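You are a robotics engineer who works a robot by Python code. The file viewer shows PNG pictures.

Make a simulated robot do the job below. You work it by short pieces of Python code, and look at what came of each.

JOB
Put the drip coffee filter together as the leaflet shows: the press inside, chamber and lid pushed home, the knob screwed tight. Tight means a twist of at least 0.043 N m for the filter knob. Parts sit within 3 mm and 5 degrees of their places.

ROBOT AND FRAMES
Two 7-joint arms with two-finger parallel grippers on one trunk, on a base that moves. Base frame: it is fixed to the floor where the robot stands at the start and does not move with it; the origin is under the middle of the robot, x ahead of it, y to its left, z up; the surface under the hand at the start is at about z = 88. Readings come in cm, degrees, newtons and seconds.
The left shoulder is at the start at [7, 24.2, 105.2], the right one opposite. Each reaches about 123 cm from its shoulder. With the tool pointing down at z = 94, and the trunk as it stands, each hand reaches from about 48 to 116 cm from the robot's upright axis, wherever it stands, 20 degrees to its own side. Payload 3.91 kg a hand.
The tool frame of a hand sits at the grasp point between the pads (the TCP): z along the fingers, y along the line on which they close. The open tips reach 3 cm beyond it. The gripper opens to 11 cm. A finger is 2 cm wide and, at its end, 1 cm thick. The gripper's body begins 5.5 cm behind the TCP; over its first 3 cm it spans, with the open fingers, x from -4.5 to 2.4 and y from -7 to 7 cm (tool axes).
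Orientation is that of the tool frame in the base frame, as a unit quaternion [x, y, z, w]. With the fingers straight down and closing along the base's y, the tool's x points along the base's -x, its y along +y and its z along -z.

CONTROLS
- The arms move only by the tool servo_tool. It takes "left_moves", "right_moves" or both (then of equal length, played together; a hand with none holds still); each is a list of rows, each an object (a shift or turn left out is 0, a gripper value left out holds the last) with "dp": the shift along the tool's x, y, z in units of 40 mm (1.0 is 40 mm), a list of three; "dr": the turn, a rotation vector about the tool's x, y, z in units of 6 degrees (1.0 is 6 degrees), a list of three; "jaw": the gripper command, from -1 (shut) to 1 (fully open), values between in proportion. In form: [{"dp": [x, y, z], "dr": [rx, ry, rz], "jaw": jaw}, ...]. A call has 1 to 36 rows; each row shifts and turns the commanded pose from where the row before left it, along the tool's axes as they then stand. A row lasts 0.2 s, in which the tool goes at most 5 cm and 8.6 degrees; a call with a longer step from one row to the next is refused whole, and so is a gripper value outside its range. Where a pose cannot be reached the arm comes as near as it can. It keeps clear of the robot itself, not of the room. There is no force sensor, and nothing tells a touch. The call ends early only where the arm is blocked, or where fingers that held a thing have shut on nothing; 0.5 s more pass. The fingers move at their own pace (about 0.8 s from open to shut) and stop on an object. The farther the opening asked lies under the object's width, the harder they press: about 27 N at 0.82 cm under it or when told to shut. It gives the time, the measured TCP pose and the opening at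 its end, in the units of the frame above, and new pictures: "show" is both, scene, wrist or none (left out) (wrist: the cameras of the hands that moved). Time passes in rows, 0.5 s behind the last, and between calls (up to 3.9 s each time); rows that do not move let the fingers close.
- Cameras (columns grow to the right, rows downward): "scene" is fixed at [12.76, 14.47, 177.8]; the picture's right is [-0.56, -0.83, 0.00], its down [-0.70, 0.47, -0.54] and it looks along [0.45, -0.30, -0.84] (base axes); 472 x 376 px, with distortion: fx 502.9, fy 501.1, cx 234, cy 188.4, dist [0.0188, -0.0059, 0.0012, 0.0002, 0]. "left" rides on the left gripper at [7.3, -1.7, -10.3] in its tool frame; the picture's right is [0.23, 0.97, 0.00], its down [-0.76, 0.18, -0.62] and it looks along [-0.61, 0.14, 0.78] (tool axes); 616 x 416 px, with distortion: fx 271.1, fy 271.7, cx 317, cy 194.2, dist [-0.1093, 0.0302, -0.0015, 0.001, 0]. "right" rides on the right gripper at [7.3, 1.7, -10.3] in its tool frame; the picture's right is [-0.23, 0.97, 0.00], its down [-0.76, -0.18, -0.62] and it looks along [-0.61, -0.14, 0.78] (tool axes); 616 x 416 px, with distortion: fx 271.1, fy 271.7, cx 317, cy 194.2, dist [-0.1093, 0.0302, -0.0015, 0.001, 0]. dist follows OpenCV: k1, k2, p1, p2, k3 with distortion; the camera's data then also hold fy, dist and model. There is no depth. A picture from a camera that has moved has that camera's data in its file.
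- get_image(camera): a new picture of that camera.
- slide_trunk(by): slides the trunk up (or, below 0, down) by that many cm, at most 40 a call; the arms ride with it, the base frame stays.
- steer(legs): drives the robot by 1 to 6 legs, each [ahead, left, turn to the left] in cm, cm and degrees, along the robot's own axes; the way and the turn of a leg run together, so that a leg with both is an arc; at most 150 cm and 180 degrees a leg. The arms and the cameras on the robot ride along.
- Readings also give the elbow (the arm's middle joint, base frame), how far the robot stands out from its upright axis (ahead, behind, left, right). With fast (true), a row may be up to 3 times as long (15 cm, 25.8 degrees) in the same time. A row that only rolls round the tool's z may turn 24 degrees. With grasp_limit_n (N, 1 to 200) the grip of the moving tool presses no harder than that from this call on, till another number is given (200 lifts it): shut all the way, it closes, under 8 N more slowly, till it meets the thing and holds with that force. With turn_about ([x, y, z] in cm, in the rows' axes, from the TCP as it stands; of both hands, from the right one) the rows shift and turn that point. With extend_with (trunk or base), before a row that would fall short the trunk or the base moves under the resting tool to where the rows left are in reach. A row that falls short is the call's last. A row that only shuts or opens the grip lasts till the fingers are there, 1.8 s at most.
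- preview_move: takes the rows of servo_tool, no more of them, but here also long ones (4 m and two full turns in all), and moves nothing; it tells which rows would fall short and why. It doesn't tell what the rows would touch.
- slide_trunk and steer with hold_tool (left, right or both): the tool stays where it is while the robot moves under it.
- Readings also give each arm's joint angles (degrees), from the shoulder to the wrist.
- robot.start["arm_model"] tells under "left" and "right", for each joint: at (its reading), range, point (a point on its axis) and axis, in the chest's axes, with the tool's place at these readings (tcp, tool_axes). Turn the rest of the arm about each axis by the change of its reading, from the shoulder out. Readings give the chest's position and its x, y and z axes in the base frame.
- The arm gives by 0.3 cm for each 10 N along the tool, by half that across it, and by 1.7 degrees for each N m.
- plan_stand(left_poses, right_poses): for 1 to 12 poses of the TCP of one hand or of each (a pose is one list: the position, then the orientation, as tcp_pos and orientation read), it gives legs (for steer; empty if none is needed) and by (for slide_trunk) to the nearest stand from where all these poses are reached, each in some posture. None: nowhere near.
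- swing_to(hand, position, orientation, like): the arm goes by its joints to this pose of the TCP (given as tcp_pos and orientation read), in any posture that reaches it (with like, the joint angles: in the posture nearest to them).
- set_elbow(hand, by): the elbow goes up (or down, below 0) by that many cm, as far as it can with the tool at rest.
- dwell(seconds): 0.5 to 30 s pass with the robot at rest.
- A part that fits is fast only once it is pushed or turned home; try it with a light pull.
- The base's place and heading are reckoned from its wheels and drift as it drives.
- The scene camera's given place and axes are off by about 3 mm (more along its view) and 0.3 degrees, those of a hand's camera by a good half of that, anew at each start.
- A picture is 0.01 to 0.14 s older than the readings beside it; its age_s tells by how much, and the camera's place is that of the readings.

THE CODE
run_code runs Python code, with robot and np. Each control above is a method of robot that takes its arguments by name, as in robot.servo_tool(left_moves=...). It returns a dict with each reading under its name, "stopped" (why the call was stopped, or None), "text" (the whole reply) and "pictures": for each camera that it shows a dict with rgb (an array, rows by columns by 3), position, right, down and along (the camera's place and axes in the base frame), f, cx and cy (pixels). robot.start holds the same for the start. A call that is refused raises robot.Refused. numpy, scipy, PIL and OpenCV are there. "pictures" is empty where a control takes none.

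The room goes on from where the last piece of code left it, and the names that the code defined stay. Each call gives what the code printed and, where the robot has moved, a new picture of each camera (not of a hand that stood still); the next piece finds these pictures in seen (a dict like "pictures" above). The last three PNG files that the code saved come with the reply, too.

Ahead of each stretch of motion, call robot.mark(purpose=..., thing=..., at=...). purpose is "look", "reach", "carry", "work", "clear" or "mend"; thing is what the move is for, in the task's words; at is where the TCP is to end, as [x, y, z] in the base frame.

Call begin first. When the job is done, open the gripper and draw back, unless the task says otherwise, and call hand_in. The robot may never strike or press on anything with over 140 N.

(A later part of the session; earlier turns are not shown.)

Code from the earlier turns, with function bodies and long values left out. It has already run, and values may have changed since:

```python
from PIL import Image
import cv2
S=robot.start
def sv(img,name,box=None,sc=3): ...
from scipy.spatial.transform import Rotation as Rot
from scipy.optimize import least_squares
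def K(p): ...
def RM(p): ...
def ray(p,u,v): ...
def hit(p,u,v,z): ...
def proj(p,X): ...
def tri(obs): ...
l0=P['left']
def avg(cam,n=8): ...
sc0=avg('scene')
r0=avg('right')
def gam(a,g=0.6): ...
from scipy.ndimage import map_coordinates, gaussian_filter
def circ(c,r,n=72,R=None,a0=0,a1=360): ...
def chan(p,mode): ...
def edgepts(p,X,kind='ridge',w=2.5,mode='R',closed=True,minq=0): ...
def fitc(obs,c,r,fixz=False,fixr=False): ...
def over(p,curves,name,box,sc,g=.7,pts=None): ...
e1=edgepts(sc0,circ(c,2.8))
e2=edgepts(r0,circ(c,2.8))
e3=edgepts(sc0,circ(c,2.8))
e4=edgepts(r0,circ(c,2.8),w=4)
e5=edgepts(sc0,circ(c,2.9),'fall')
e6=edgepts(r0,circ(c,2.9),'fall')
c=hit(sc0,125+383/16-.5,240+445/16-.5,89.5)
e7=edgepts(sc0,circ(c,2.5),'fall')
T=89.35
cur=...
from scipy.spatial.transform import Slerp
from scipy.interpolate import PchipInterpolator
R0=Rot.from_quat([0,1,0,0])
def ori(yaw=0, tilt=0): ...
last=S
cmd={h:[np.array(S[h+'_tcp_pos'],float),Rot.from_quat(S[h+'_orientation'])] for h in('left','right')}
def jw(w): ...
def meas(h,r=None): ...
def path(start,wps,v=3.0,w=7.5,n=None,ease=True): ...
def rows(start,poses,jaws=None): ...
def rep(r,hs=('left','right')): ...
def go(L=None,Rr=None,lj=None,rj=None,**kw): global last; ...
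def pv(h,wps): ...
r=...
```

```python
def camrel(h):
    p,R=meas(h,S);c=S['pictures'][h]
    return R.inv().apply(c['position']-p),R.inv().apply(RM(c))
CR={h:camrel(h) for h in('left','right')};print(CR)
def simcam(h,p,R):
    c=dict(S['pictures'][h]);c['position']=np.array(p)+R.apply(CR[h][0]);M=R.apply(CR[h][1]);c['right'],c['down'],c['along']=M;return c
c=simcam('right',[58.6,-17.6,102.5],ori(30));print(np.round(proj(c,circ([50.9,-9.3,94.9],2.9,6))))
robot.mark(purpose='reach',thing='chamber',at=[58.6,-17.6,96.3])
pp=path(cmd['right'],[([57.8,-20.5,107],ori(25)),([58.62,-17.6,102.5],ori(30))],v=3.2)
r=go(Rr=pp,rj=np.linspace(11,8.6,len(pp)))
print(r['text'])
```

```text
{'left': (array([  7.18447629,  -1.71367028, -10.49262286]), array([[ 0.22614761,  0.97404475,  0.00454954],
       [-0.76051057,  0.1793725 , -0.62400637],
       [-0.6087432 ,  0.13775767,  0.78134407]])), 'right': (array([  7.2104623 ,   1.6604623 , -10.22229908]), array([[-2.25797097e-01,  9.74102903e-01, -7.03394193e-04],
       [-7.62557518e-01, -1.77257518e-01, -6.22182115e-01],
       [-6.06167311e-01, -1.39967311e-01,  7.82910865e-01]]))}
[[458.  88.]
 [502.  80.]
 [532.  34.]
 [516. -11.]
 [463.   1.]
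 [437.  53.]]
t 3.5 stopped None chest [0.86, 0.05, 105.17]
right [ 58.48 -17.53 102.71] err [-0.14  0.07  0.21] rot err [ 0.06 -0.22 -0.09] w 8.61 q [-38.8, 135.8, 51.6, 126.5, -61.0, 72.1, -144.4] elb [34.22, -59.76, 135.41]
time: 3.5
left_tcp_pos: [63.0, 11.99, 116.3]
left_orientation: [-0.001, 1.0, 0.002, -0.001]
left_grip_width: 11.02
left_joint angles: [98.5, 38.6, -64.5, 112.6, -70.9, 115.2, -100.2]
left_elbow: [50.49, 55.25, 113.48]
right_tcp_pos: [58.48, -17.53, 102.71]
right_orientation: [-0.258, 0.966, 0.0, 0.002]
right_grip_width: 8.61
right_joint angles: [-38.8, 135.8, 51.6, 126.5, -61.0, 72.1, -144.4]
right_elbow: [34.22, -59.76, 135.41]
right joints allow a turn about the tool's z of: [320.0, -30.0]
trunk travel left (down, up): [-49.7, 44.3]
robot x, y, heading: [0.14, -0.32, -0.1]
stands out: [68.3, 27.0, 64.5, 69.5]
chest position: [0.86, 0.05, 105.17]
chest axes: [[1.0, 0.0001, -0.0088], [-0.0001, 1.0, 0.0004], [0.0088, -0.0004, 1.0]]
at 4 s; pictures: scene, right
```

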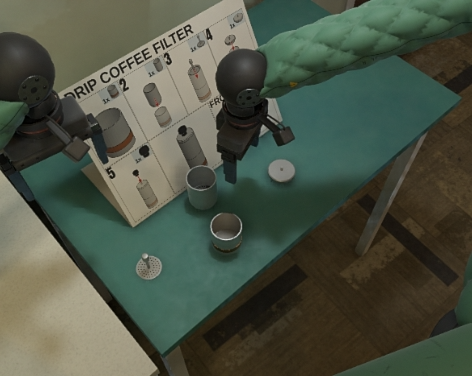

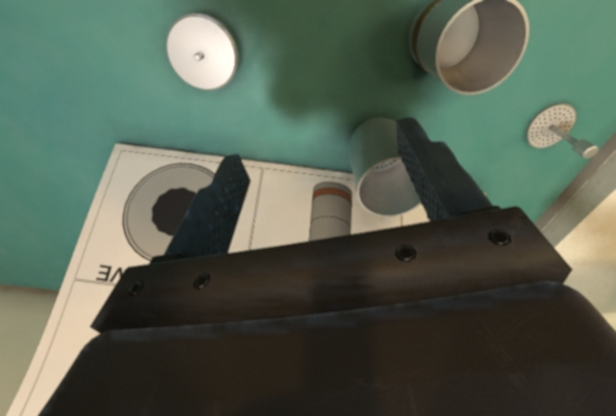

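```python
sc1=avg('scene');r1=avg('right');pose1=meas('right')
print(len(pp),[np.round(p,1) for p,_ in pp])
print(r1['position'],pose1[1].inv().apply(r1['position']-pose1[0]))
c=hit(sc1,201.5,179,96.77);print(c)
ea=edgepts(sc1,circ(c,2.8));print('ch scene',fitc([(sc1,ea)],c,2.8,fixz=True))
c=fitc([(sc1,ea)],c,2.8,fixz=True)[0][:3]
cur=[circ(c,2.95),circ([c[0],c[1],89.6],2.95),circ([50.88,-9.34,94.92],2.97),circ([50.88,-9.34,89],2.97),circ([57.86,-27.82,90.15],2.9),circ([54.09,6.16,89.5],2.44)]
over(r1,cur,'a.png',(330,0,616,240),5)
sv(gam(sc1['rgbf']),'b.png',(150,130,310,270),8)
sv(np.clip(abs(sc1['rgbf']-sc0['rgbf'])*4,0,255).astype(np.uint8),'c.png',None,2)
```

```text
12 [array([ 52.6, -41.7, 118.5]), array([ 53.4, -38.5, 117.8]), array([ 54.1, -35.5, 116.9]), array([ 54.7, -32.7, 115.7]), array([ 55.4, -30.1, 114.4]), array([ 56. , -27.6, 112.9]), array([ 56.5, -25.3, 111.2]), array([ 57.1, -23.2, 109.5]), array([ 57.6, -21.2, 107.7]), array([ 58.1, -19.4, 105.7]), array([ 58.5, -18.2, 103.6]), array([ 58.6, -17.6, 102.5])]
[ 51.3  -19.63 112.85] [  7.23167442   1.74908075 -10.16983784]
[ 61.19808355 -10.55462592  96.77      ]
ch scene (array([ 61.632, -10.633,  96.77 ,   2.873]), 0.092, 74)
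at 4 s; pictures: a.png, b.png, c.png
```

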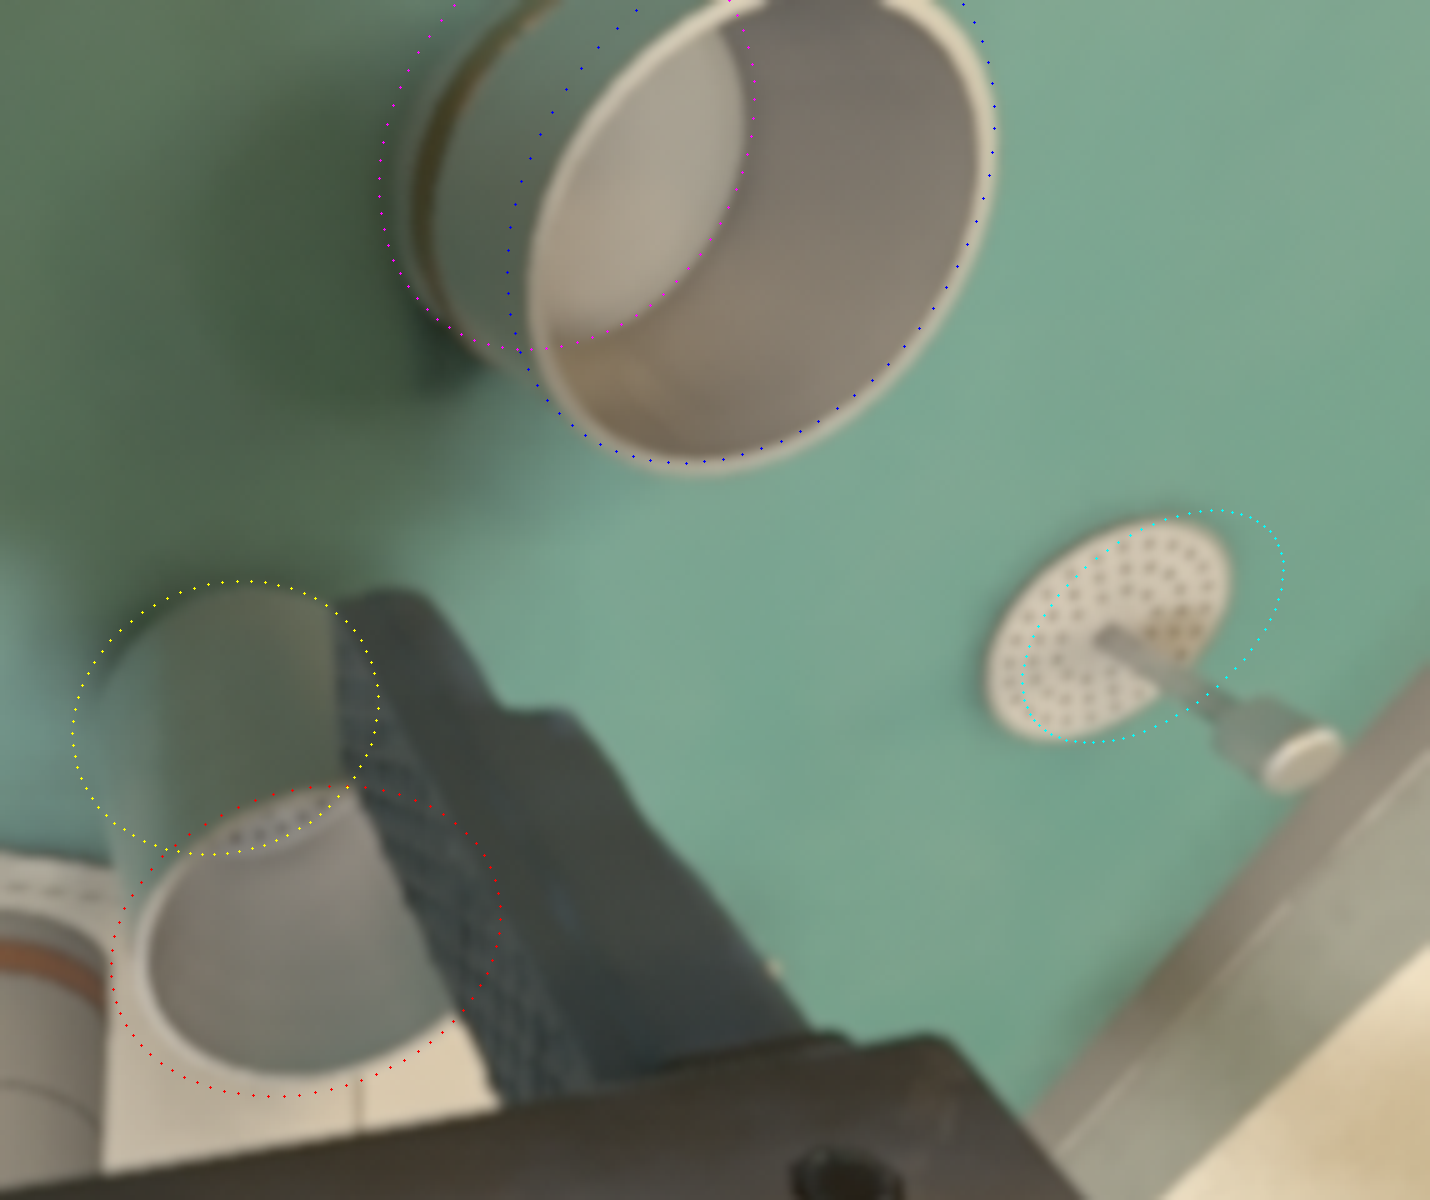

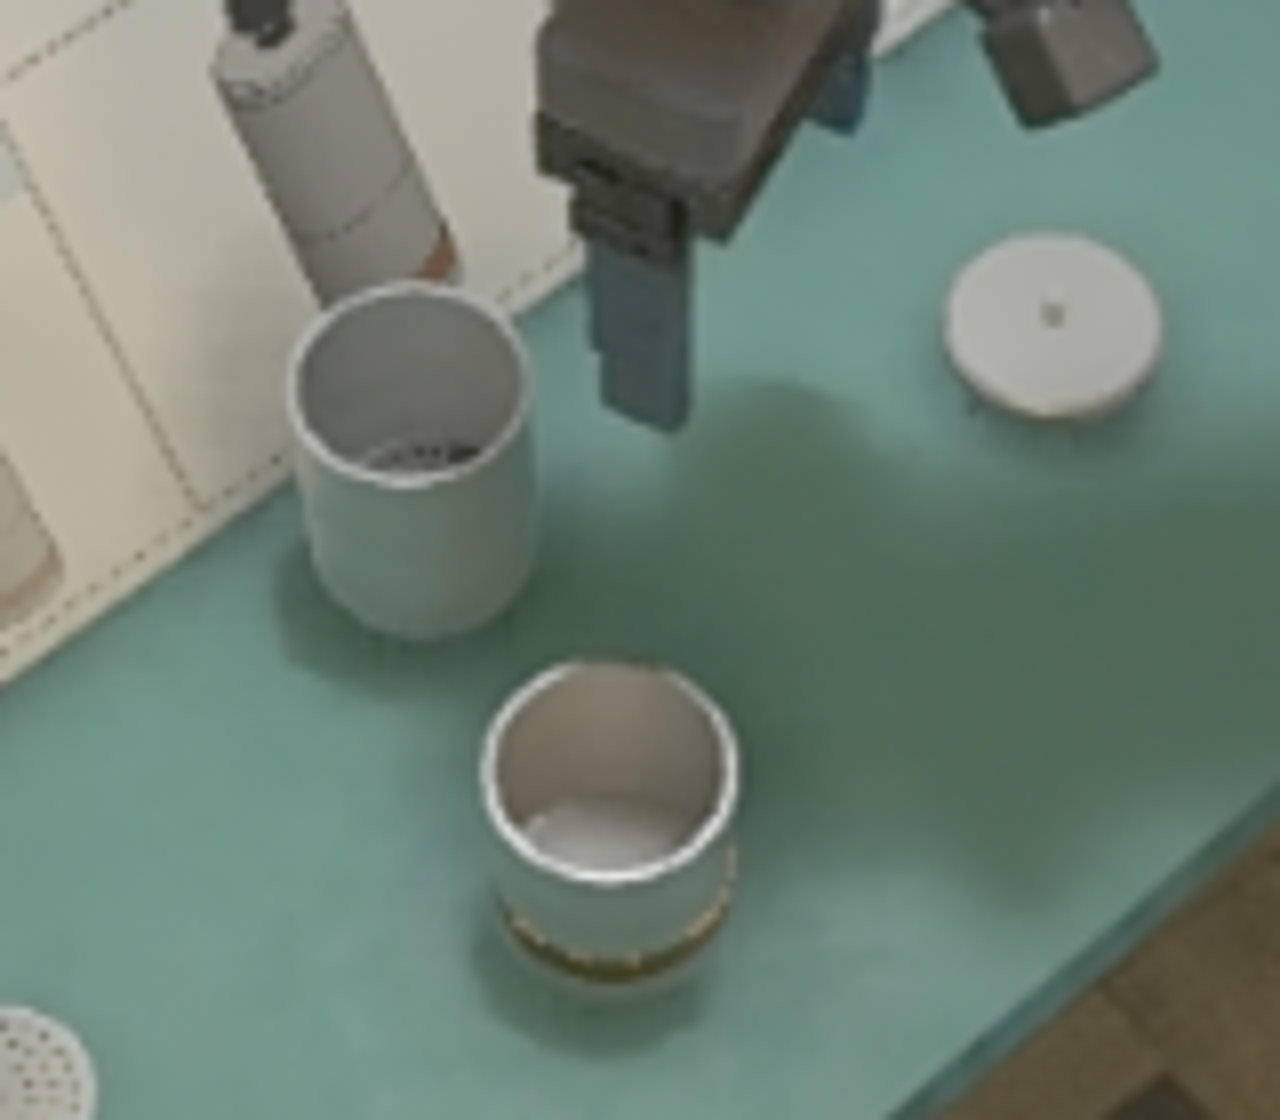

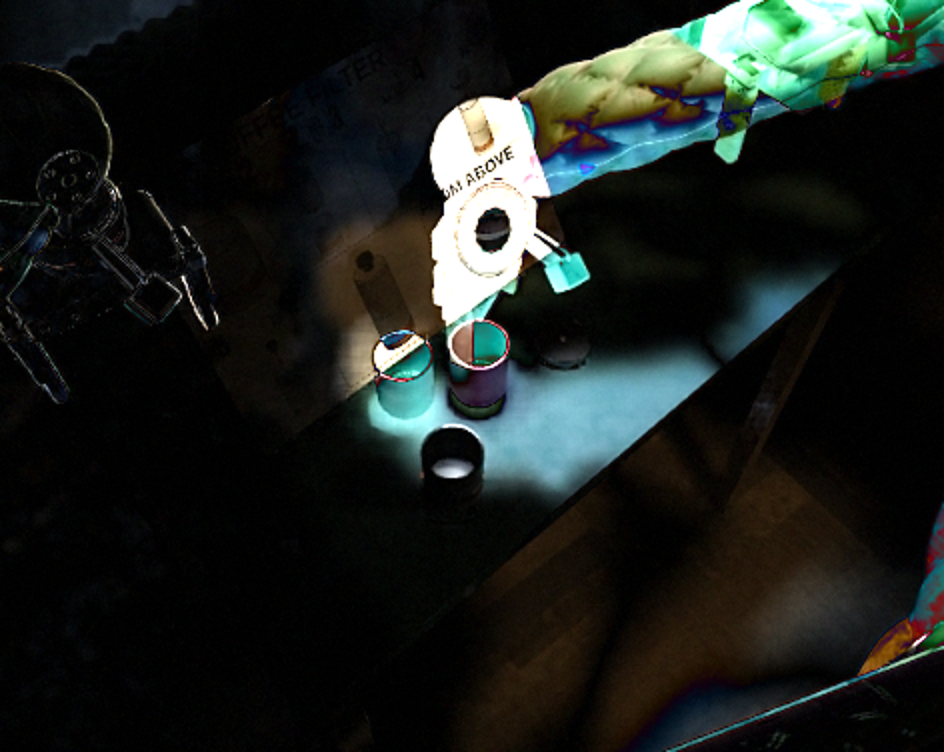

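```python
def track(p,c,r,kind='ridge',mode='R',w=(6,3,2),n=90,mask=None,minq=0):
    c=list(c)
    for ww in w:
        e=edgepts(p,circ(c,r,n),kind,ww,mode,minq=minq)
        if mask is not None: e=e[[mask(*q) for q in e]]
        x,m,_=fitc([(p,e)],c,r,fixz=True);c=list(x[:3]);r=x[3]
    H=np.array([hit(p,*q,c[2]) for q in e]);d=abs(np.hypot(H[:,0]-c[0],H[:,1]-c[1])-r)*p['f']/np.linalg.norm(H-p['position'],axis=1)
    e=e[d<max(.5,3*m)]
    print(np.round(c,2),round(r,3),m,len(e));return e
V={'s0':('scene',sc0),'s1':('scene',sc1),'r0':('right',r0),'r1':('right',r1)}
OB=[] # (view,obj,edge pts)
def add(v,o,c,r,**k):
    print(v,o,end=' ');e=track(V[v][1],c,r,**k);OB[:]=[x for x in OB if x[:2]!=(v,o)];OB.append((v,o,e));return e
add('s0','ch0',[58.645,-17.595,96.77],2.81,w=(2,2));add('r0','ch0',[58.645,-17.595,96.77],2.81,w=(2,2))
add('s0','cup',[50.88,-9.34,94.92],2.85,w=(2,2));ec=add('r1','cup',[50.95,-9.2,94.92],2.8)
add('s1','ch1',[61.63,-10.63,96.77],2.87,w=(2,2),mask=lambda u,v:v>180)
ei=add('r1','ch1in',[61.55,-10.6,96.77],2.6,kind='rise',w=(4,2,2),mask=lambda u,v:u<398+(v-157)*.47 and v>178)
add('s0','lid',[57.86,-27.82,90.15],2.85,kind='fall',w=(2,2));add('r0','lid',[57.86,-27.82,90.15],2.8,kind='fall',w=(2,2));el=add('r1','lid',hit(r1,201,52,89.3),2.8,kind='fall')
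add('s0','press',[54.09,6.16,89.5],2.44,kind='fall',w=(2,2));ep=add('r1','press',hit(r1,551,126,88.4),2.45,kind='fall',w=(3,2))
PT=[('s0','lc',50+1163/5-.5,603/5-.5),('r0','lc',316+260/4-.5,606/4-.5),('r1','lc',115.5,143),('s0','tc',461,97),('r0','tc',121,106),
('s0','ptop',125+320/16-.5,240+255/16-.5),('r1','ptop',330+1303/5-.5,761/5-.5)]
over(r1,[],'a.png',(330,0,616,240),5,pts=np.r_[ec,ei,ep])
over(r1,[],'b.png',(100,0,260,160),8,pts=el)
```

```text
s0 ch0 [ 58.6  -17.6   96.77] 2.856 0.094 90
r0 ch0 [ 58.67 -17.59  96.77] 2.789 0.06 90
s0 cup [50.88 -9.34 94.92] 2.847 0.098 90
r1 cup [51.05 -9.03 94.92] 2.766 0.061 72
s1 ch1 [ 61.66 -10.65  96.77] 2.897 0.094 38
r1 ch1in [ 61.42 -10.45  96.77] 2.645 0.086 43
s0 lid [ 57.72 -27.83  90.15] 2.861 0.132 83
r0 lid [ 57.93 -27.8   90.15] 2.783 0.08 83
r1 lid [ 58.19 -27.43  89.3 ] 2.781 0.041 90
s0 press [54.09  6.16 89.5 ] 2.439 0.093 84
r1 press [54.59  6.48 88.4 ] 2.39 0.091 87
at 4 s; pictures: a.png, b.png
```

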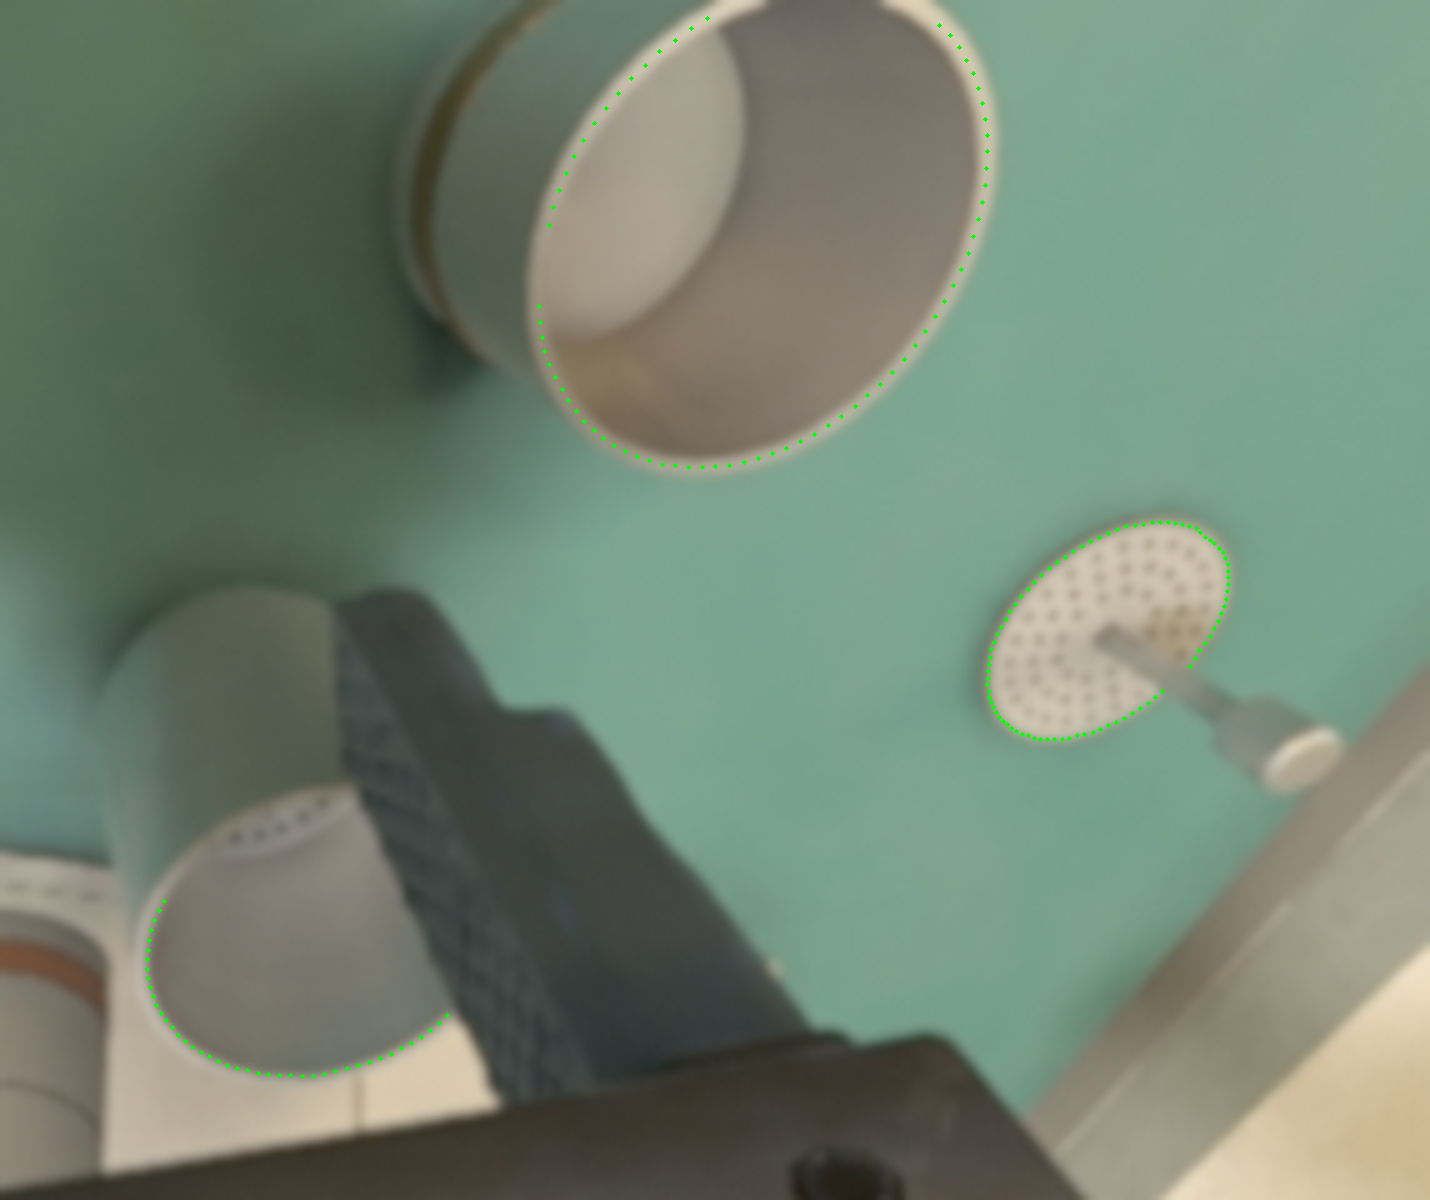

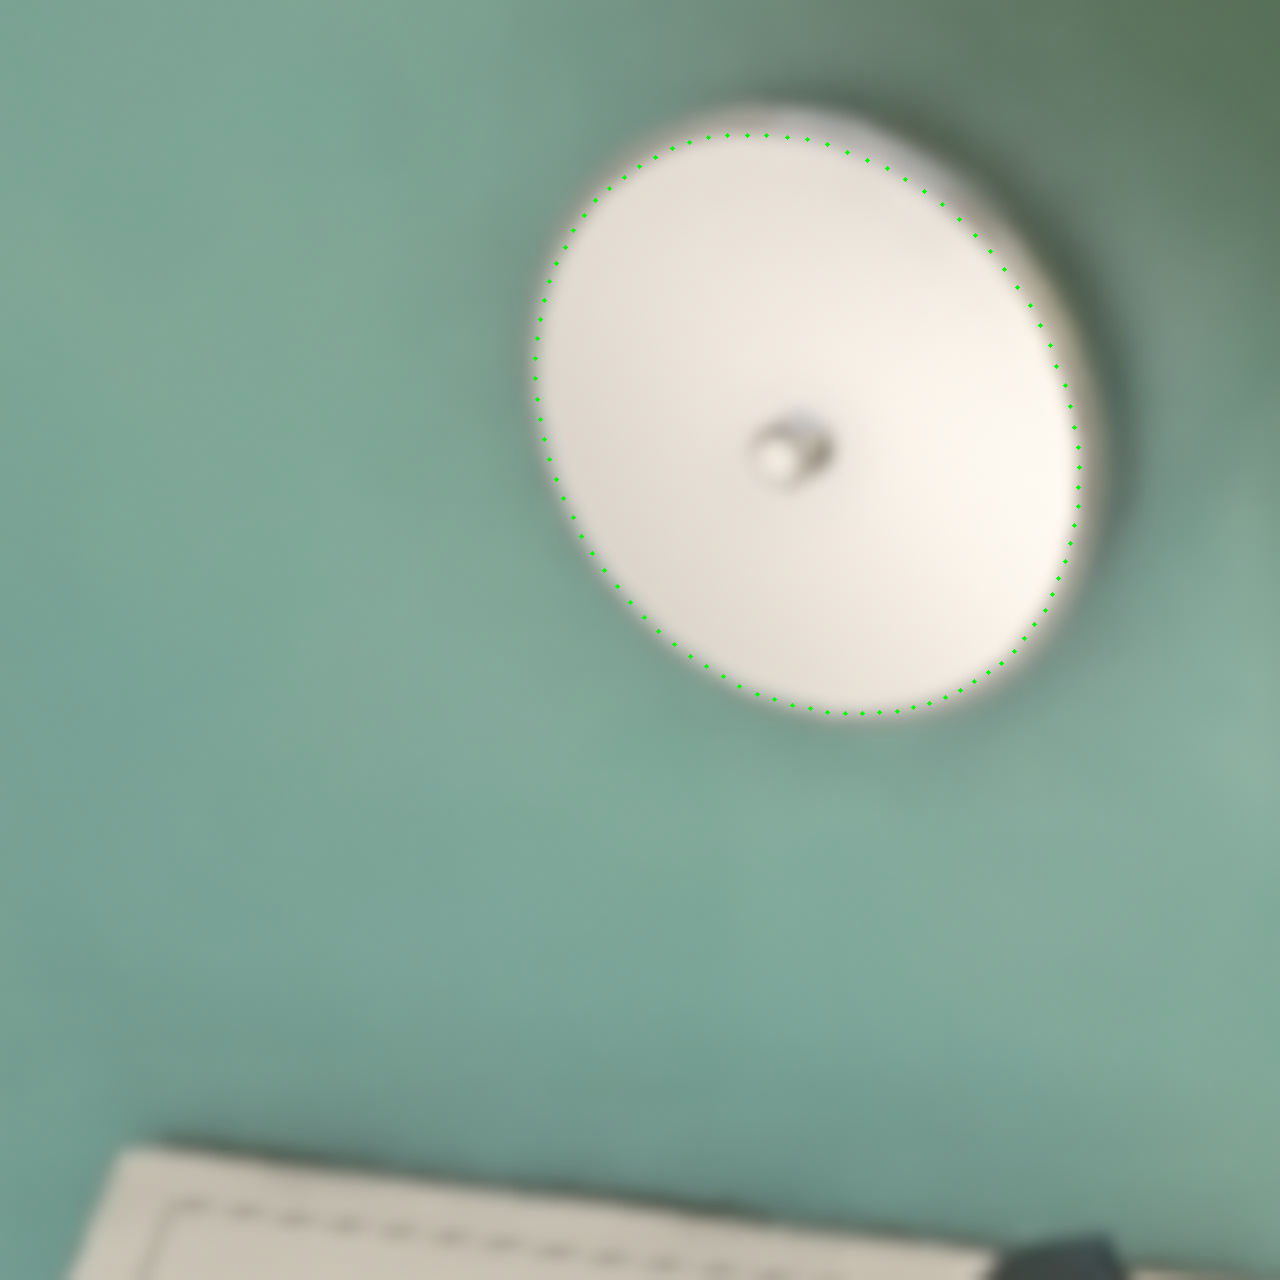

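```python
Z0={'ch0':96.7,'cup':94.8,'ch1':96.7,'ch1in':96.7,'lid':89.7,'press':88.5}
def corr(p,m,e=None):
    q=dict(p);M=RM(p);pos=np.array(p['position'])+M.T@m[:3]
    Q=Rot.from_rotvec(M.T@np.radians(m[3:]))
    if e is not None: pos=pos+e[:3];Q=Rot.from_rotvec(np.radians(e[3:]))*Q
    q['position']=pos;q['right'],q['down'],q['along']=Q.apply(M);return q
def BA(extra=None,sp=.06,sr=.12,verbose=True):
    global MT,VE,XO,RO
    ob=[]
    for v,o,e in OB:
        p=V[v][1];c=hit(p,*e.mean(0),Z0[o]);x=fitc([(p,e)],c,2.7,fixz=True)[0]
        ob.append((v,o.replace('in',''),proj(p,x[:3])[0],None if o.endswith('in') else x[3]/np.linalg.norm(x[:3]-p['position']),.3))
    for v,o,u,w in PT: ob.append((v,o,np.array([u,w]),None,.8))
    names=sorted({x[1] for x in ob});vs=[v for v in V if V[v][0]!='scene'];cams=['scene','right','left']
    X0=[]
    for n in names:
        oo=[(V[x[0]][1],*x[2]) for x in ob if x[1]==n]
        X0+=list(tri(oo)[0] if len(oo)>1 else hit(*oo[0],Z0[n]))+[2.8]
    def un(x):
        return {c:x[6*i:6*i+6] for i,c in enumerate(cams)},{v:x[18+6*i:24+6*i] for i,v in enumerate(vs)},{n:x[18+6*len(vs)+4*i:][:4] for i,n in enumerate(names)}
    def res(x,pr=False):
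        m,e,X=un(x);o=[m['scene']/[.25,.25,.5,.25,.25,.25],m['right']/[.14,.14,.25,.14,.14,.14],m['left']/[.14,.14,.25,.14,.14,.14]]+[e[v]/[sp,sp,sp,sr,sr,sr] for v in vs]
        C={v:corr(V[v][1],m[V[v][0]],e.get(v)) for v in V}
        for v,n,uv,rr,s in ob:
            d=proj(C[v],X[n][:3])[0]-uv;o.append(d/s);dr=0
            if rr: dr=(X[n][3]/np.linalg.norm(X[n][:3]-C[v]['position'])-rr)*C[v]['f'];o.append([dr/.3])
            if pr: print(v,n,np.round(d,2),round(dr,2),end=' | ')
        o.append([(X[n][3]-2.8)*.01 for n in names])
        if extra:o.append(extra(X))
        return np.concatenate(o)
    s=least_squares(res,np.r_[np.zeros(18+6*len(vs)),X0],loss='soft_l1',f_scale=2)
    MT,VE,XO=un(s.x);sd=un(np.sqrt(np.diag(np.linalg.pinv(s.jac.T@s.jac))))
    if verbose: res(s.x,True)
    print('\ncost',s.cost)
    for c in cams:print(c,np.round(MT[c],2),np.round(sd[0][c],2))
    for v in vs:print(v,np.round(VE[v],2))
    for n in names:print(n,np.round(XO[n],2),np.round(sd[2][n][:3],2))
def ex(X): return [(X['ch0'][2]-X['ch1'][2])/.02,(X['ch0'][3]-X['cup'][3])/.02,(X['ptop'][0]-X['press'][0])/.03,(X['ptop'][1]-X['press'][1])/.03,(X['press'][2]-.2-X['tc'][2])/.1,(X['lc'][2]-.15-X['tc'][2])/.2]
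BA(ex)
```

```text
s0 ch0 [ 0.02 -0.1 ] -0.1 | r0 ch0 [ 0.03 -0.03] -0.0 | s0 cup [-0.07 -0.02] -0.03 | r1 cup [-0.01 -0.02] 0.06 | s1 ch1 [0.08 0.42] -0.0 | r1 ch1 [-0.07  0.11] 0 | s0 lid [-0.07 -0.23] -0.31 | r0 lid [-0.08 -0.  ] -0.17 | r1 lid [ 0.08 -0.06] 0.24 | s0 press [-0.02 -0.03] -0.18 | r1 press [ 0.03 -0.06] 0.12 | s0 lc [0.07 0.11] 0 | r0 lc [0.   0.06] 0 | r1 lc [0.01 0.02] 0 | s0 tc [0.23 0.19] 0 | r0 tc [0.11 0.14] 0 | s0 ptop [-0.14 -0.03] 0 | r1 ptop [-0.14  0.18] 0 | 
cost 4.245071989760307
scene [-0.16  0.12  0.19 -0.13 -0.21 -0.04] [0.23 0.23 0.43 0.14 0.15 0.16]
right [-0.06  0.02 -0.08  0.   -0.    0.  ] [0.13 0.13 0.24 0.13 0.13 0.12]
left [ 0.  0. -0.  0. -0. -0.] [0.14 0.14 0.25 0.14 0.14 0.14]
r0 [-0.   -0.01 -0.01 -0.03  0.    0.03]
r1 [ 0.   -0.    0.01  0.03  0.02 -0.03]
ch0 [ 58.88 -17.16  96.18   2.84] [0.22 0.16 0.29]
ch1 [ 61.84 -10.13  96.18   2.9 ] [0.23 0.17 0.28]
cup [51.02 -8.81 94.55  2.84] [0.19 0.16 0.28]
lc [ 69.72 -36.54  88.26   2.8 ] [0.28 0.2  0.33]
lid [ 58.19 -27.52  89.25   2.82] [0.21 0.15 0.31]
press [54.6   6.64 88.3   2.43] [0.21 0.23 0.31]
ptop [54.59  6.64 93.51  2.8 ] [0.21 0.23 0.3 ]
tc [ 51.8  -76.1   88.11   2.8 ] [0.26 0.35 0.32]
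at 4 s; pictures: none, as the robot has not moved
```

```python
robot.mark(purpose='reach',thing='chamber',at=[61.84,-10.13,95.8])
pp=path(cmd['right'],[([61.6,-10.8,101.3],ori(30)),([61.84,-10.13,99.3],ori(30)),([61.84,-10.13,95.8],ori(30))],v=2.2)
print([np.round(p,1) for p,_ in pp])
r=go(Rr=pp)
```

```text
[array([ 59.3, -16.1, 102.5]), array([ 60.3, -14. , 102.3]), array([ 61. , -12.3, 102. ]), array([ 61.5, -11.1, 101.5]), array([ 61.8, -10.2, 100.1]), array([ 61.8, -10.1,  98.1]), array([ 61.8, -10.1,  96.6]), array([ 61.8, -10.1,  95.8])]
t 5.5 stopped None chest [0.91, 0.05, 105.23]
right [61.71 -9.99 95.93] err [-0.13  0.14  0.13] rot err [-0.08 -0.14 -0.09] w 8.61 q [-48.6, 144.7, 54.4, 122.8, -65.8, 66.3, -138.0] elb [43.08, -53.19, 133.98]
at 6 s; pictures: scene, right
```

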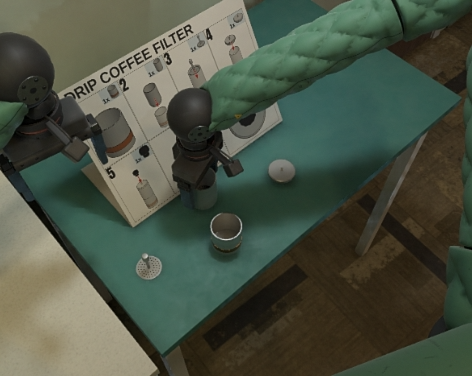

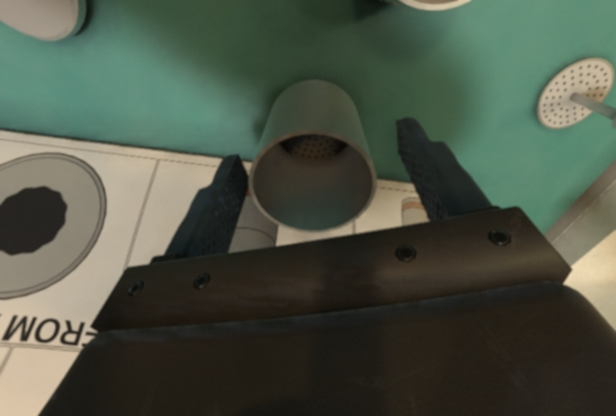

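```python
r2=avg('right');V['r2']=('right',r2);pose2=meas('right')
e=add('r2','ch1',[61.84,-10.13,96.18],2.83,mask=lambda u,v:v<178 or v>195,w=(3,2,2))
e2=add('r2','press',[54.6,6.64,88.3],2.42,kind='fall',w=(3,2),mask=lambda u,v:u<611)
BA(ex,verbose=False)
print('in tool',pose2[1].inv().apply(XO['ch1'][:3]-pose2[0]),pose2[1].inv().apply(r2['position']-pose2[0]))
over(r2,[],'a.png',(200,60,460,260),5,pts=e)
```

```text
r2 ch1 [ 61.79 -10.19  96.18] 2.838 0.097 45
r2 press [54.54  6.43 88.3 ] 2.407 0.127 74

cost 5.656415993944345
scene [-0.15  0.11  0.41 -0.12 -0.17 -0.08] [0.22 0.22 0.4  0.14 0.14 0.15]
right [-0.05  0.03 -0.11  0.   -0.02  0.01] [0.13 0.13 0.24 0.12 0.12 0.11]
left [ 0.  0. -0. -0. -0.  0.] [0.14 0.14 0.25 0.14 0.14 0.14]
r0 [-0.   -0.01 -0.01 -0.04  0.01  0.04]
r1 [-0.   -0.03  0.01 -0.03  0.03 -0.  ]
r2 [ 0.    0.04  0.    0.06 -0.02 -0.05]
ch0 [ 58.84 -17.22  96.25   2.84] [0.2  0.15 0.25]
ch1 [ 61.79 -10.21  96.26   2.85] [0.2  0.15 0.25]
cup [51.   -8.9  94.62  2.83] [0.17 0.14 0.26]
lc [ 69.67 -36.57  88.34   2.8 ] [0.26 0.19 0.3 ]
lid [ 58.16 -27.56  89.34   2.81] [0.2  0.15 0.28]
press [54.55  6.49 88.36  2.42] [0.19 0.19 0.28]
ptop [54.55  6.49 93.57  2.8 ] [0.19 0.19 0.27]
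tc [ 51.79 -76.08  88.17   2.8 ] [0.25 0.32 0.29]
in tool [ 0.0380213  -0.23109461 -0.32455417] [  7.33112665   1.6853376  -10.14455121]
at 6 s; pictures: a.png
```

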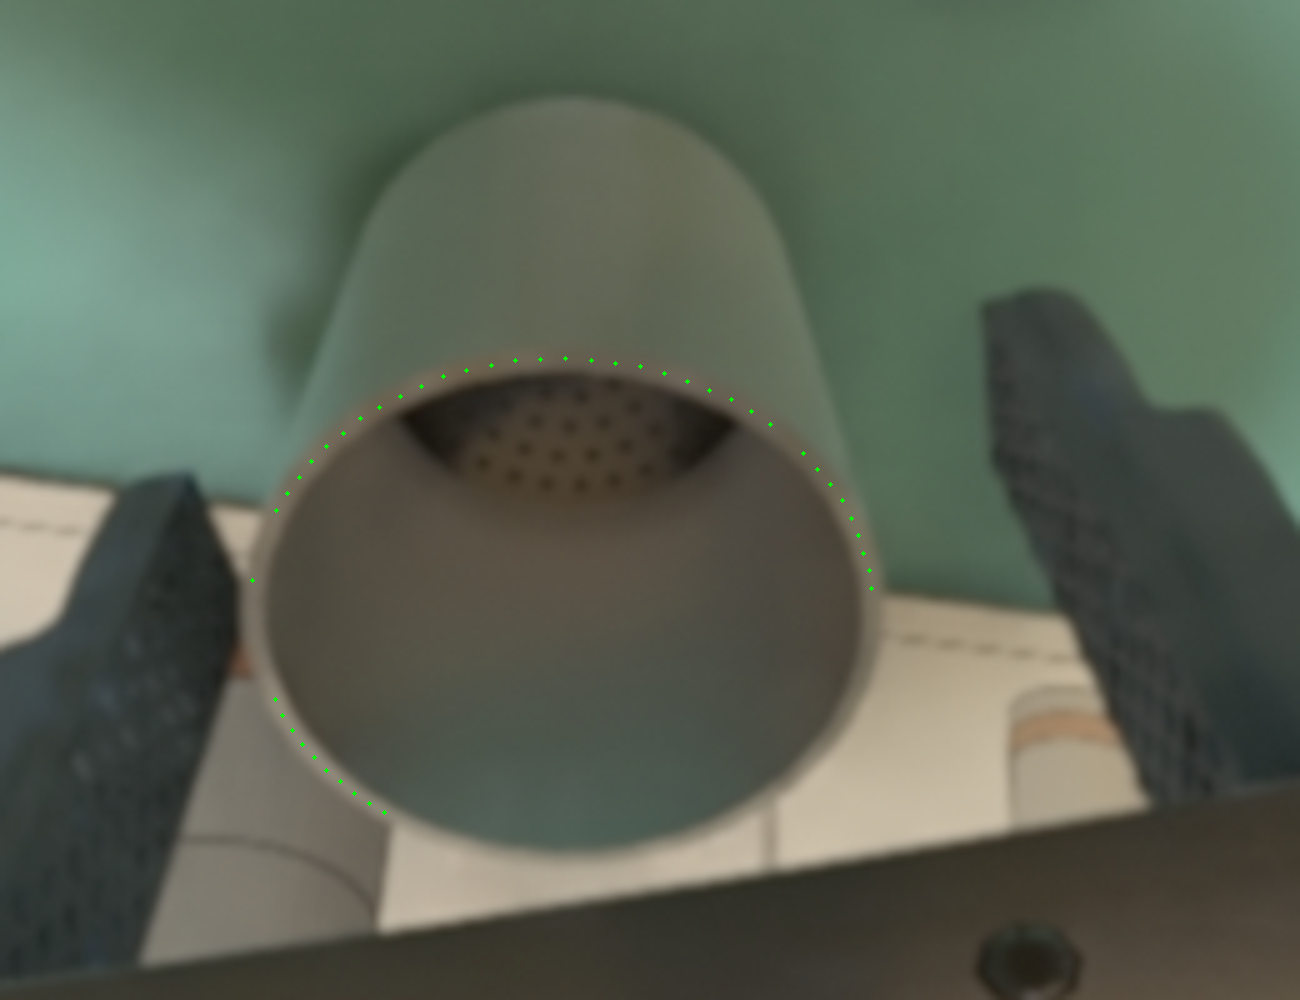

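```python
r=go(Rr=[(cmd['right'][0]+[.08,-.18,0],cmd['right'][1])],rj=0)
r3=avg('right',4);pose3=meas('right')
pp=path(cmd['right'],[([61.6,-10.3,100.5],ori(30)),([59,-9.9,103.8],ori(30)),([53,-9.2,104.1],ori(30)),([51.1,-9.0,103.2],ori(30))],v=2.4)
print([np.round(p,1) for p,_ in pp])
q=pv('right',pp)
if 5.3<last['right_grip_width']<6.3 and 'every row' in q['text']:
    robot.mark(purpose='carry',thing='chamber',at=[51.1,-9.0,102.2])
    r=go(Rr=pp)
```

```text
t 7.3 stopped None chest [0.97, 0.06, 105.24]
right [ 61.72 -10.26  95.92] err [-0.2   0.05  0.12] rot err [0.   0.   0.02] w 5.76 q [-49.0, 144.2, 54.8, 122.8, -66.1, 66.8, -138.1] elb [43.22, -53.31, 133.93]
[array([ 61.9, -10.3,  97.2]), array([ 61.7, -10.3,  99.4]), array([ 61.3, -10.3, 101.4]), array([ 59.8, -10. , 103.4]), array([ 58. ,  -9.8, 103.9]), array([ 55.8,  -9.5, 104. ]), array([ 53.5,  -9.3, 104.1]), array([ 51.9,  -9.1, 103.7]), array([ 51.1,  -9. , 103.2])]
every row is in reach
t 9.6 stopped None chest [0.83, 0.09, 105.24]
right [ 50.77  -8.91 103.16] err [-0.33  0.09 -0.04] rot err [-0.03  0.11  0.02] w 5.76 q [-40.1, 142.1, 60.0, 132.7, -58.1, 69.6, -131.4] elb [37.17, -55.14, 138.25]
at 10 s; pictures: scene, right
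```

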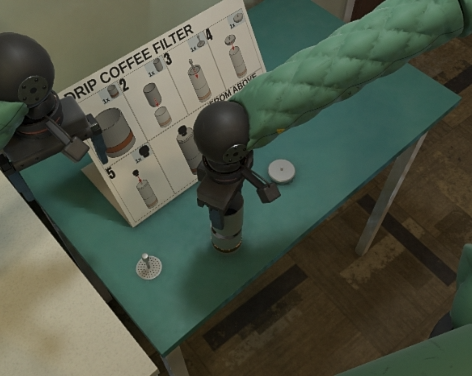

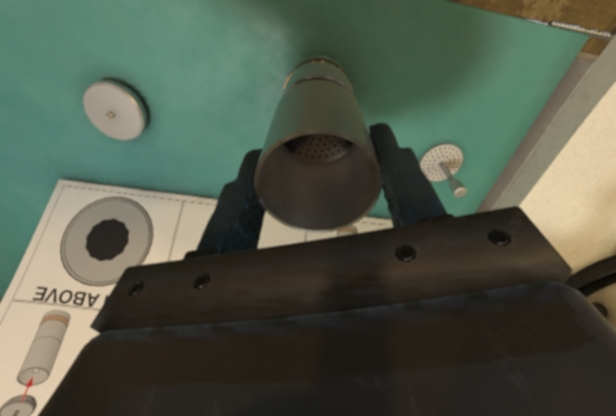

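```python
r4=avg('right');V['r4']=('right',r4);pose4=meas('right');sc4=avg('scene')
e=add('r4','lid',XO['lid'][:3],2.81,kind='fall',w=(3,2,2))
e2=add('r4','press',XO['press'][:3],2.42,kind='fall',w=(3,2),mask=lambda u,v:v<170)
BA(ex,verbose=False)
def cv(v): return corr(V[v][1],MT[V[v][0]],VE.get(v))
def cc(p,h): return corr(p,MT[h])
c4=cv('r4')
ctop=pose4[0]+[0,0,.33]
e3=track(c4,ctop,2.84,w=(3,2),mask=lambda u,v:v<170)
x=fitc([(c4,e3)],ctop,2.84,fixr=True);print(x);ctop=x[0][:3]
print(pose4[1].inv().apply(r4['position']-pose4[0]))
cup=XO['cup'][:3].copy()
cur=[circ(ctop,2.95),circ(ctop-[0,0,7.5],2.95),circ(cup,2.95),circ(cup-[0,0,6.45],2.95)]
over(c4,cur,'a.png',(260,40,380,150),10)
sv(gam(r4['rgbf']),'b.png',(260,40,380,150),10)
over(cc(sc4,'scene'),cur,'c.png',(195,190,260,265),14)
```

```text
r4 lid [ 58.08 -27.32  89.34] 2.935 0.13 82
r4 press [54.57  6.56 88.36] 2.38 0.075 52

cost 10.484976003508608
scene [-0.16  0.11  0.43 -0.12 -0.17 -0.05] [0.22 0.22 0.36 0.14 0.14 0.14]
right [-0.05  0.03 -0.11  0.01 -0.04  0.  ] [0.13 0.13 0.23 0.12 0.12 0.11]
left [-0.  0. -0. -0. -0. -0.] [0.14 0.14 0.25 0.14 0.14 0.14]
r0 [-0.   -0.01 -0.01 -0.03  0.01  0.04]
r1 [-0.   -0.02  0.01 -0.01  0.03 -0.02]
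r2 [ 0.01  0.05  0.    0.08 -0.03 -0.06]
r4 [-0.   -0.02  0.   -0.05  0.    0.03]
ch0 [ 58.84 -17.22  96.25   2.84] [0.2  0.15 0.25]
ch1 [ 61.8  -10.21  96.25   2.85] [0.2  0.14 0.24]
cup [51.   -8.89 94.63  2.83] [0.17 0.14 0.25]
lc [ 69.67 -36.58  88.33   2.8 ] [0.26 0.19 0.3 ]
lid [ 58.16 -27.56  89.3    2.85] [0.2  0.15 0.27]
press [54.56  6.49 88.37  2.41] [0.19 0.18 0.27]
ptop [54.56  6.49 93.58  2.8 ] [0.19 0.18 0.26]
tc [ 51.77 -76.08  88.18   2.8 ] [0.25 0.31 0.28]
[ 50.88  -8.95 103.49] 2.849 0.187 29
(array([ 50.856,  -8.96 , 103.519,   2.84 ]), 0.14, 31)
[  7.28910281   1.67599133 -10.27507339]
at 10 s; pictures: a.png, b.png, c.png
```

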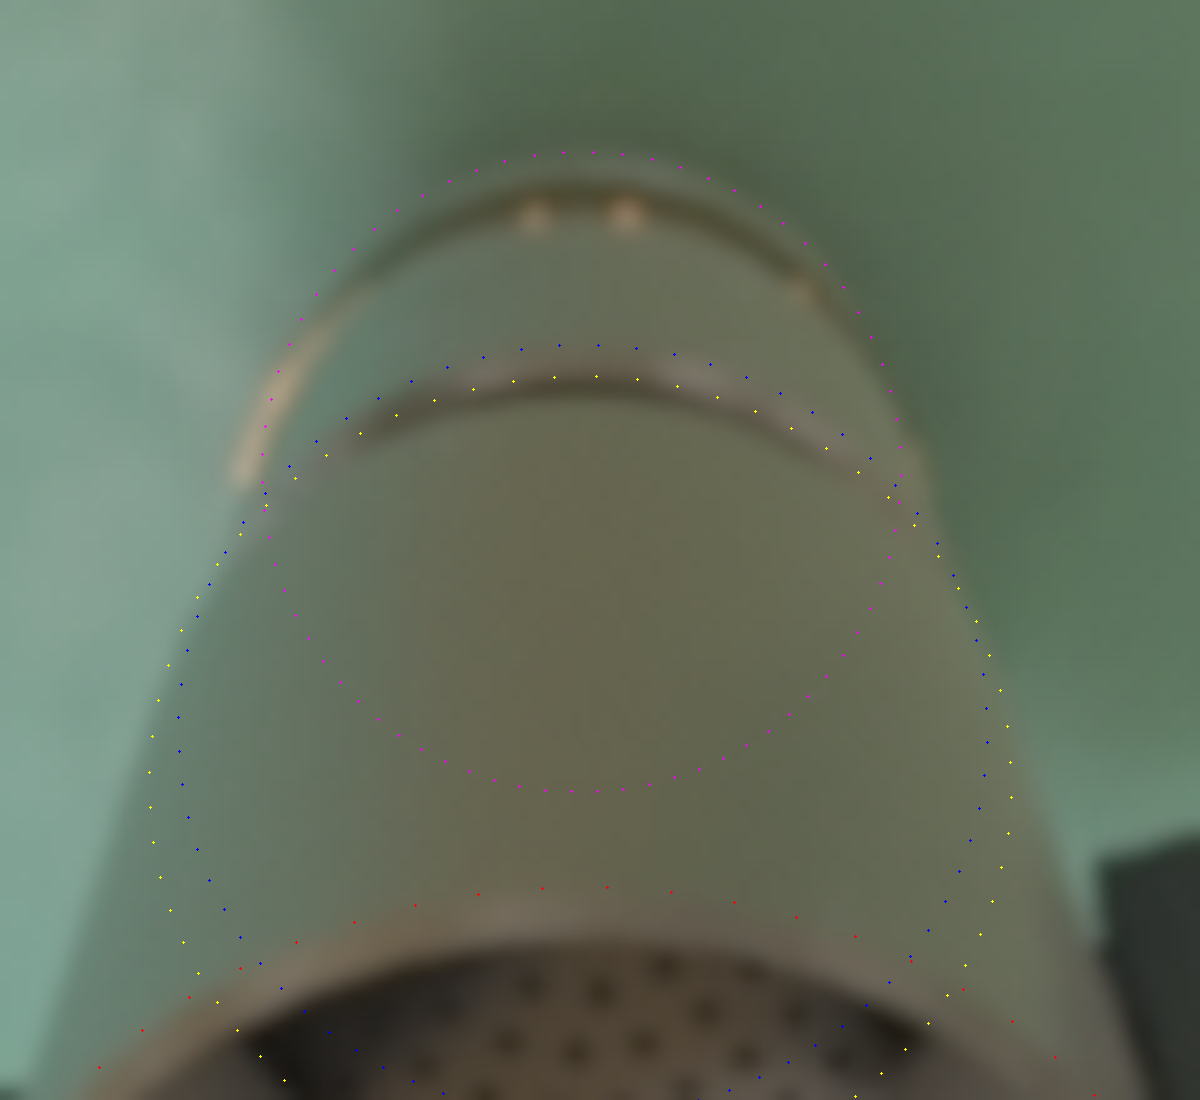

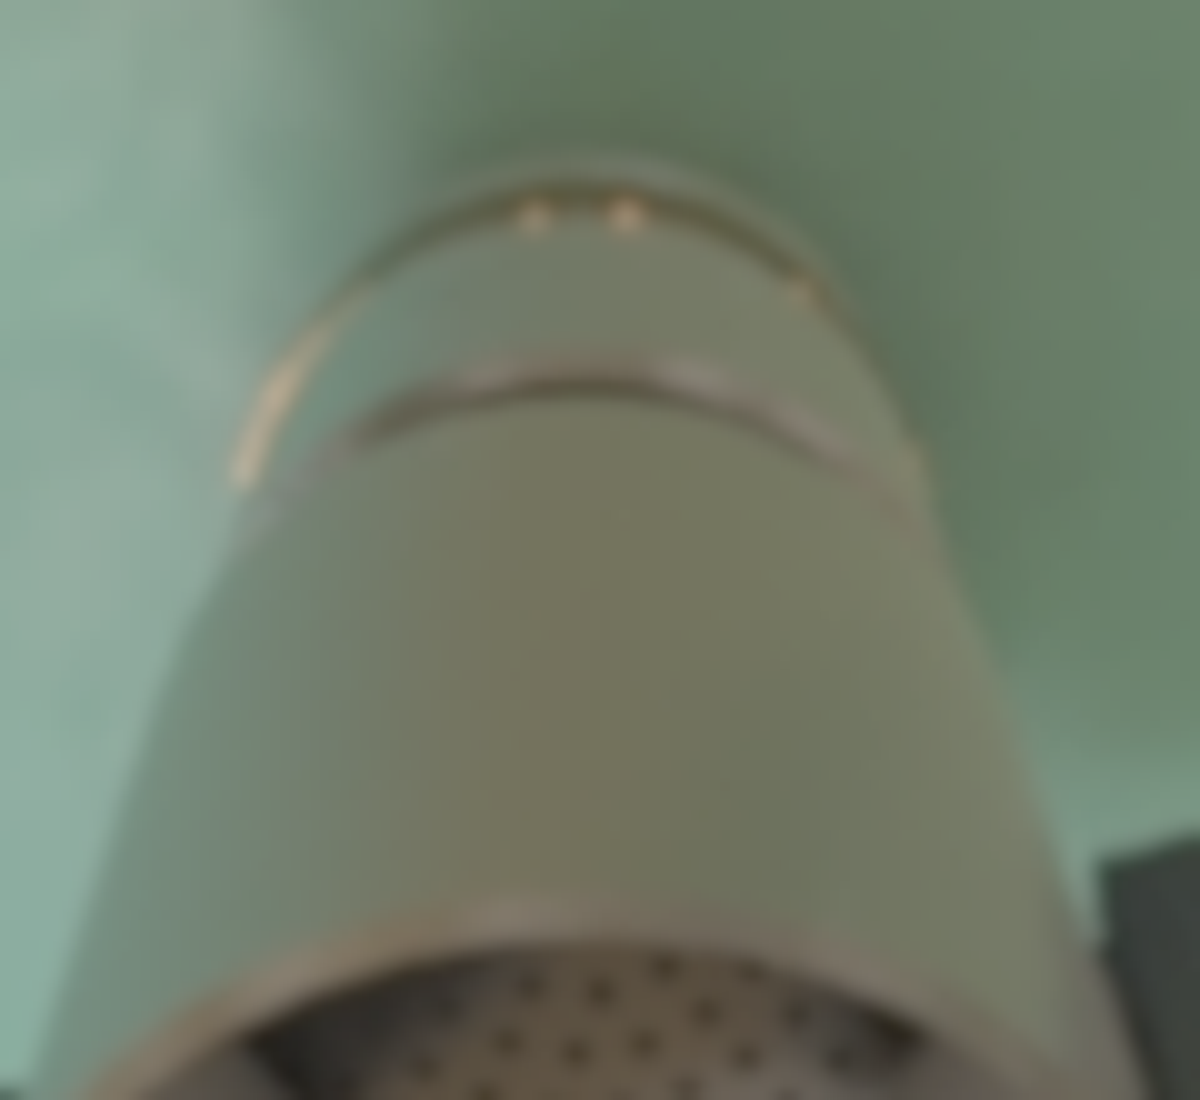

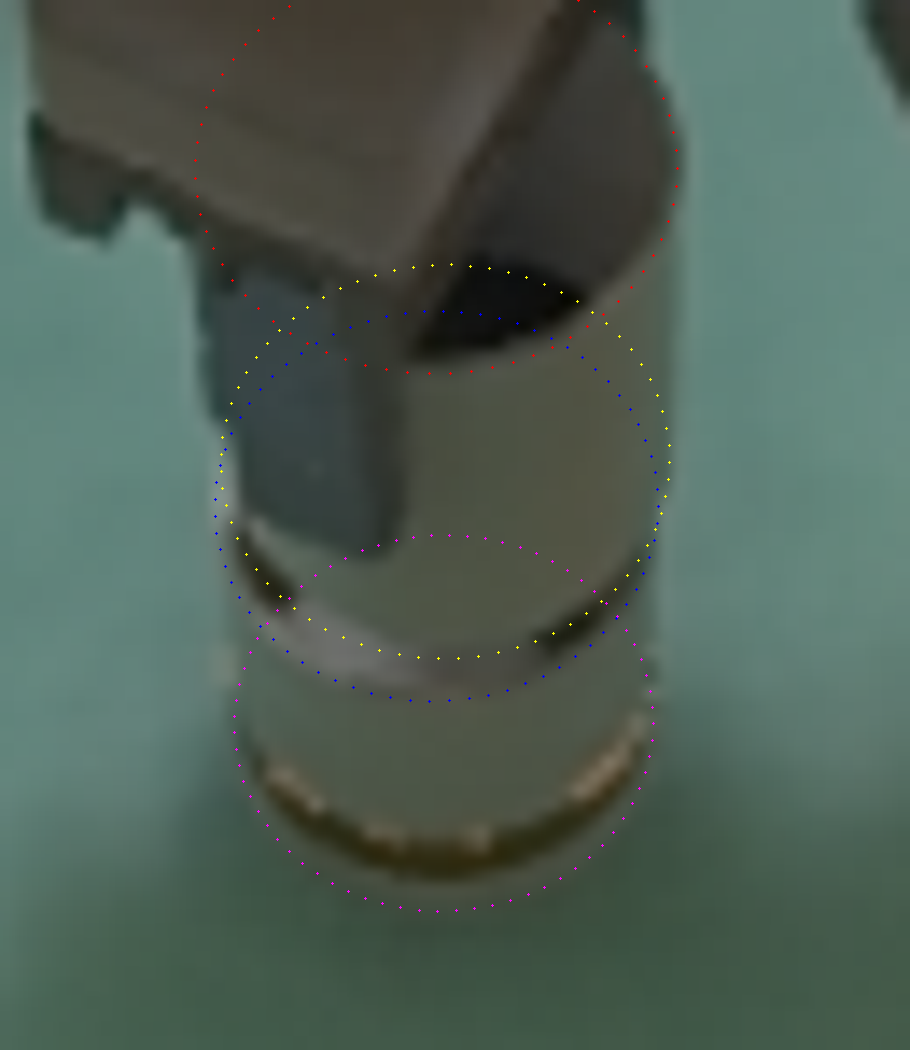

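```python
def rel(h,ds,R=None):
    p,Q=cmd[h];return [(p+np.array(d,float),R or Q) for d in ds]
def sync(h): cmd[h][0]=meas(h)[0]
sync('right')
r=go(Rr=rel('right',[[.14,.05,-.3],[.14,.05,-.6],[.14,.05,-.85],[.14,.05,-1.1],[.14,.05,-1.35],[.14,.05,-1.55]]))
r5=avg('right',4);sc5=avg('scene',4)
sv(gam(r5['rgbf']),'b.png',(240,40,400,240),6)
sv(gam(sc5['rgbf']),'c.png',(195,190,260,265),14)
```

```text
t 11.0 stopped None chest [0.85, 0.09, 105.23]
right [ 51.04  -8.74 101.7 ] err [0.13 0.12 0.09] rot err [-0.03  0.11  0.02] w 5.76 q [-41.1, 142.7, 59.1, 133.0, -59.6, 68.2, -130.8] elb [37.85, -54.32, 137.79]
at 11 s; pictures: scene, right, b.png, c.png
```

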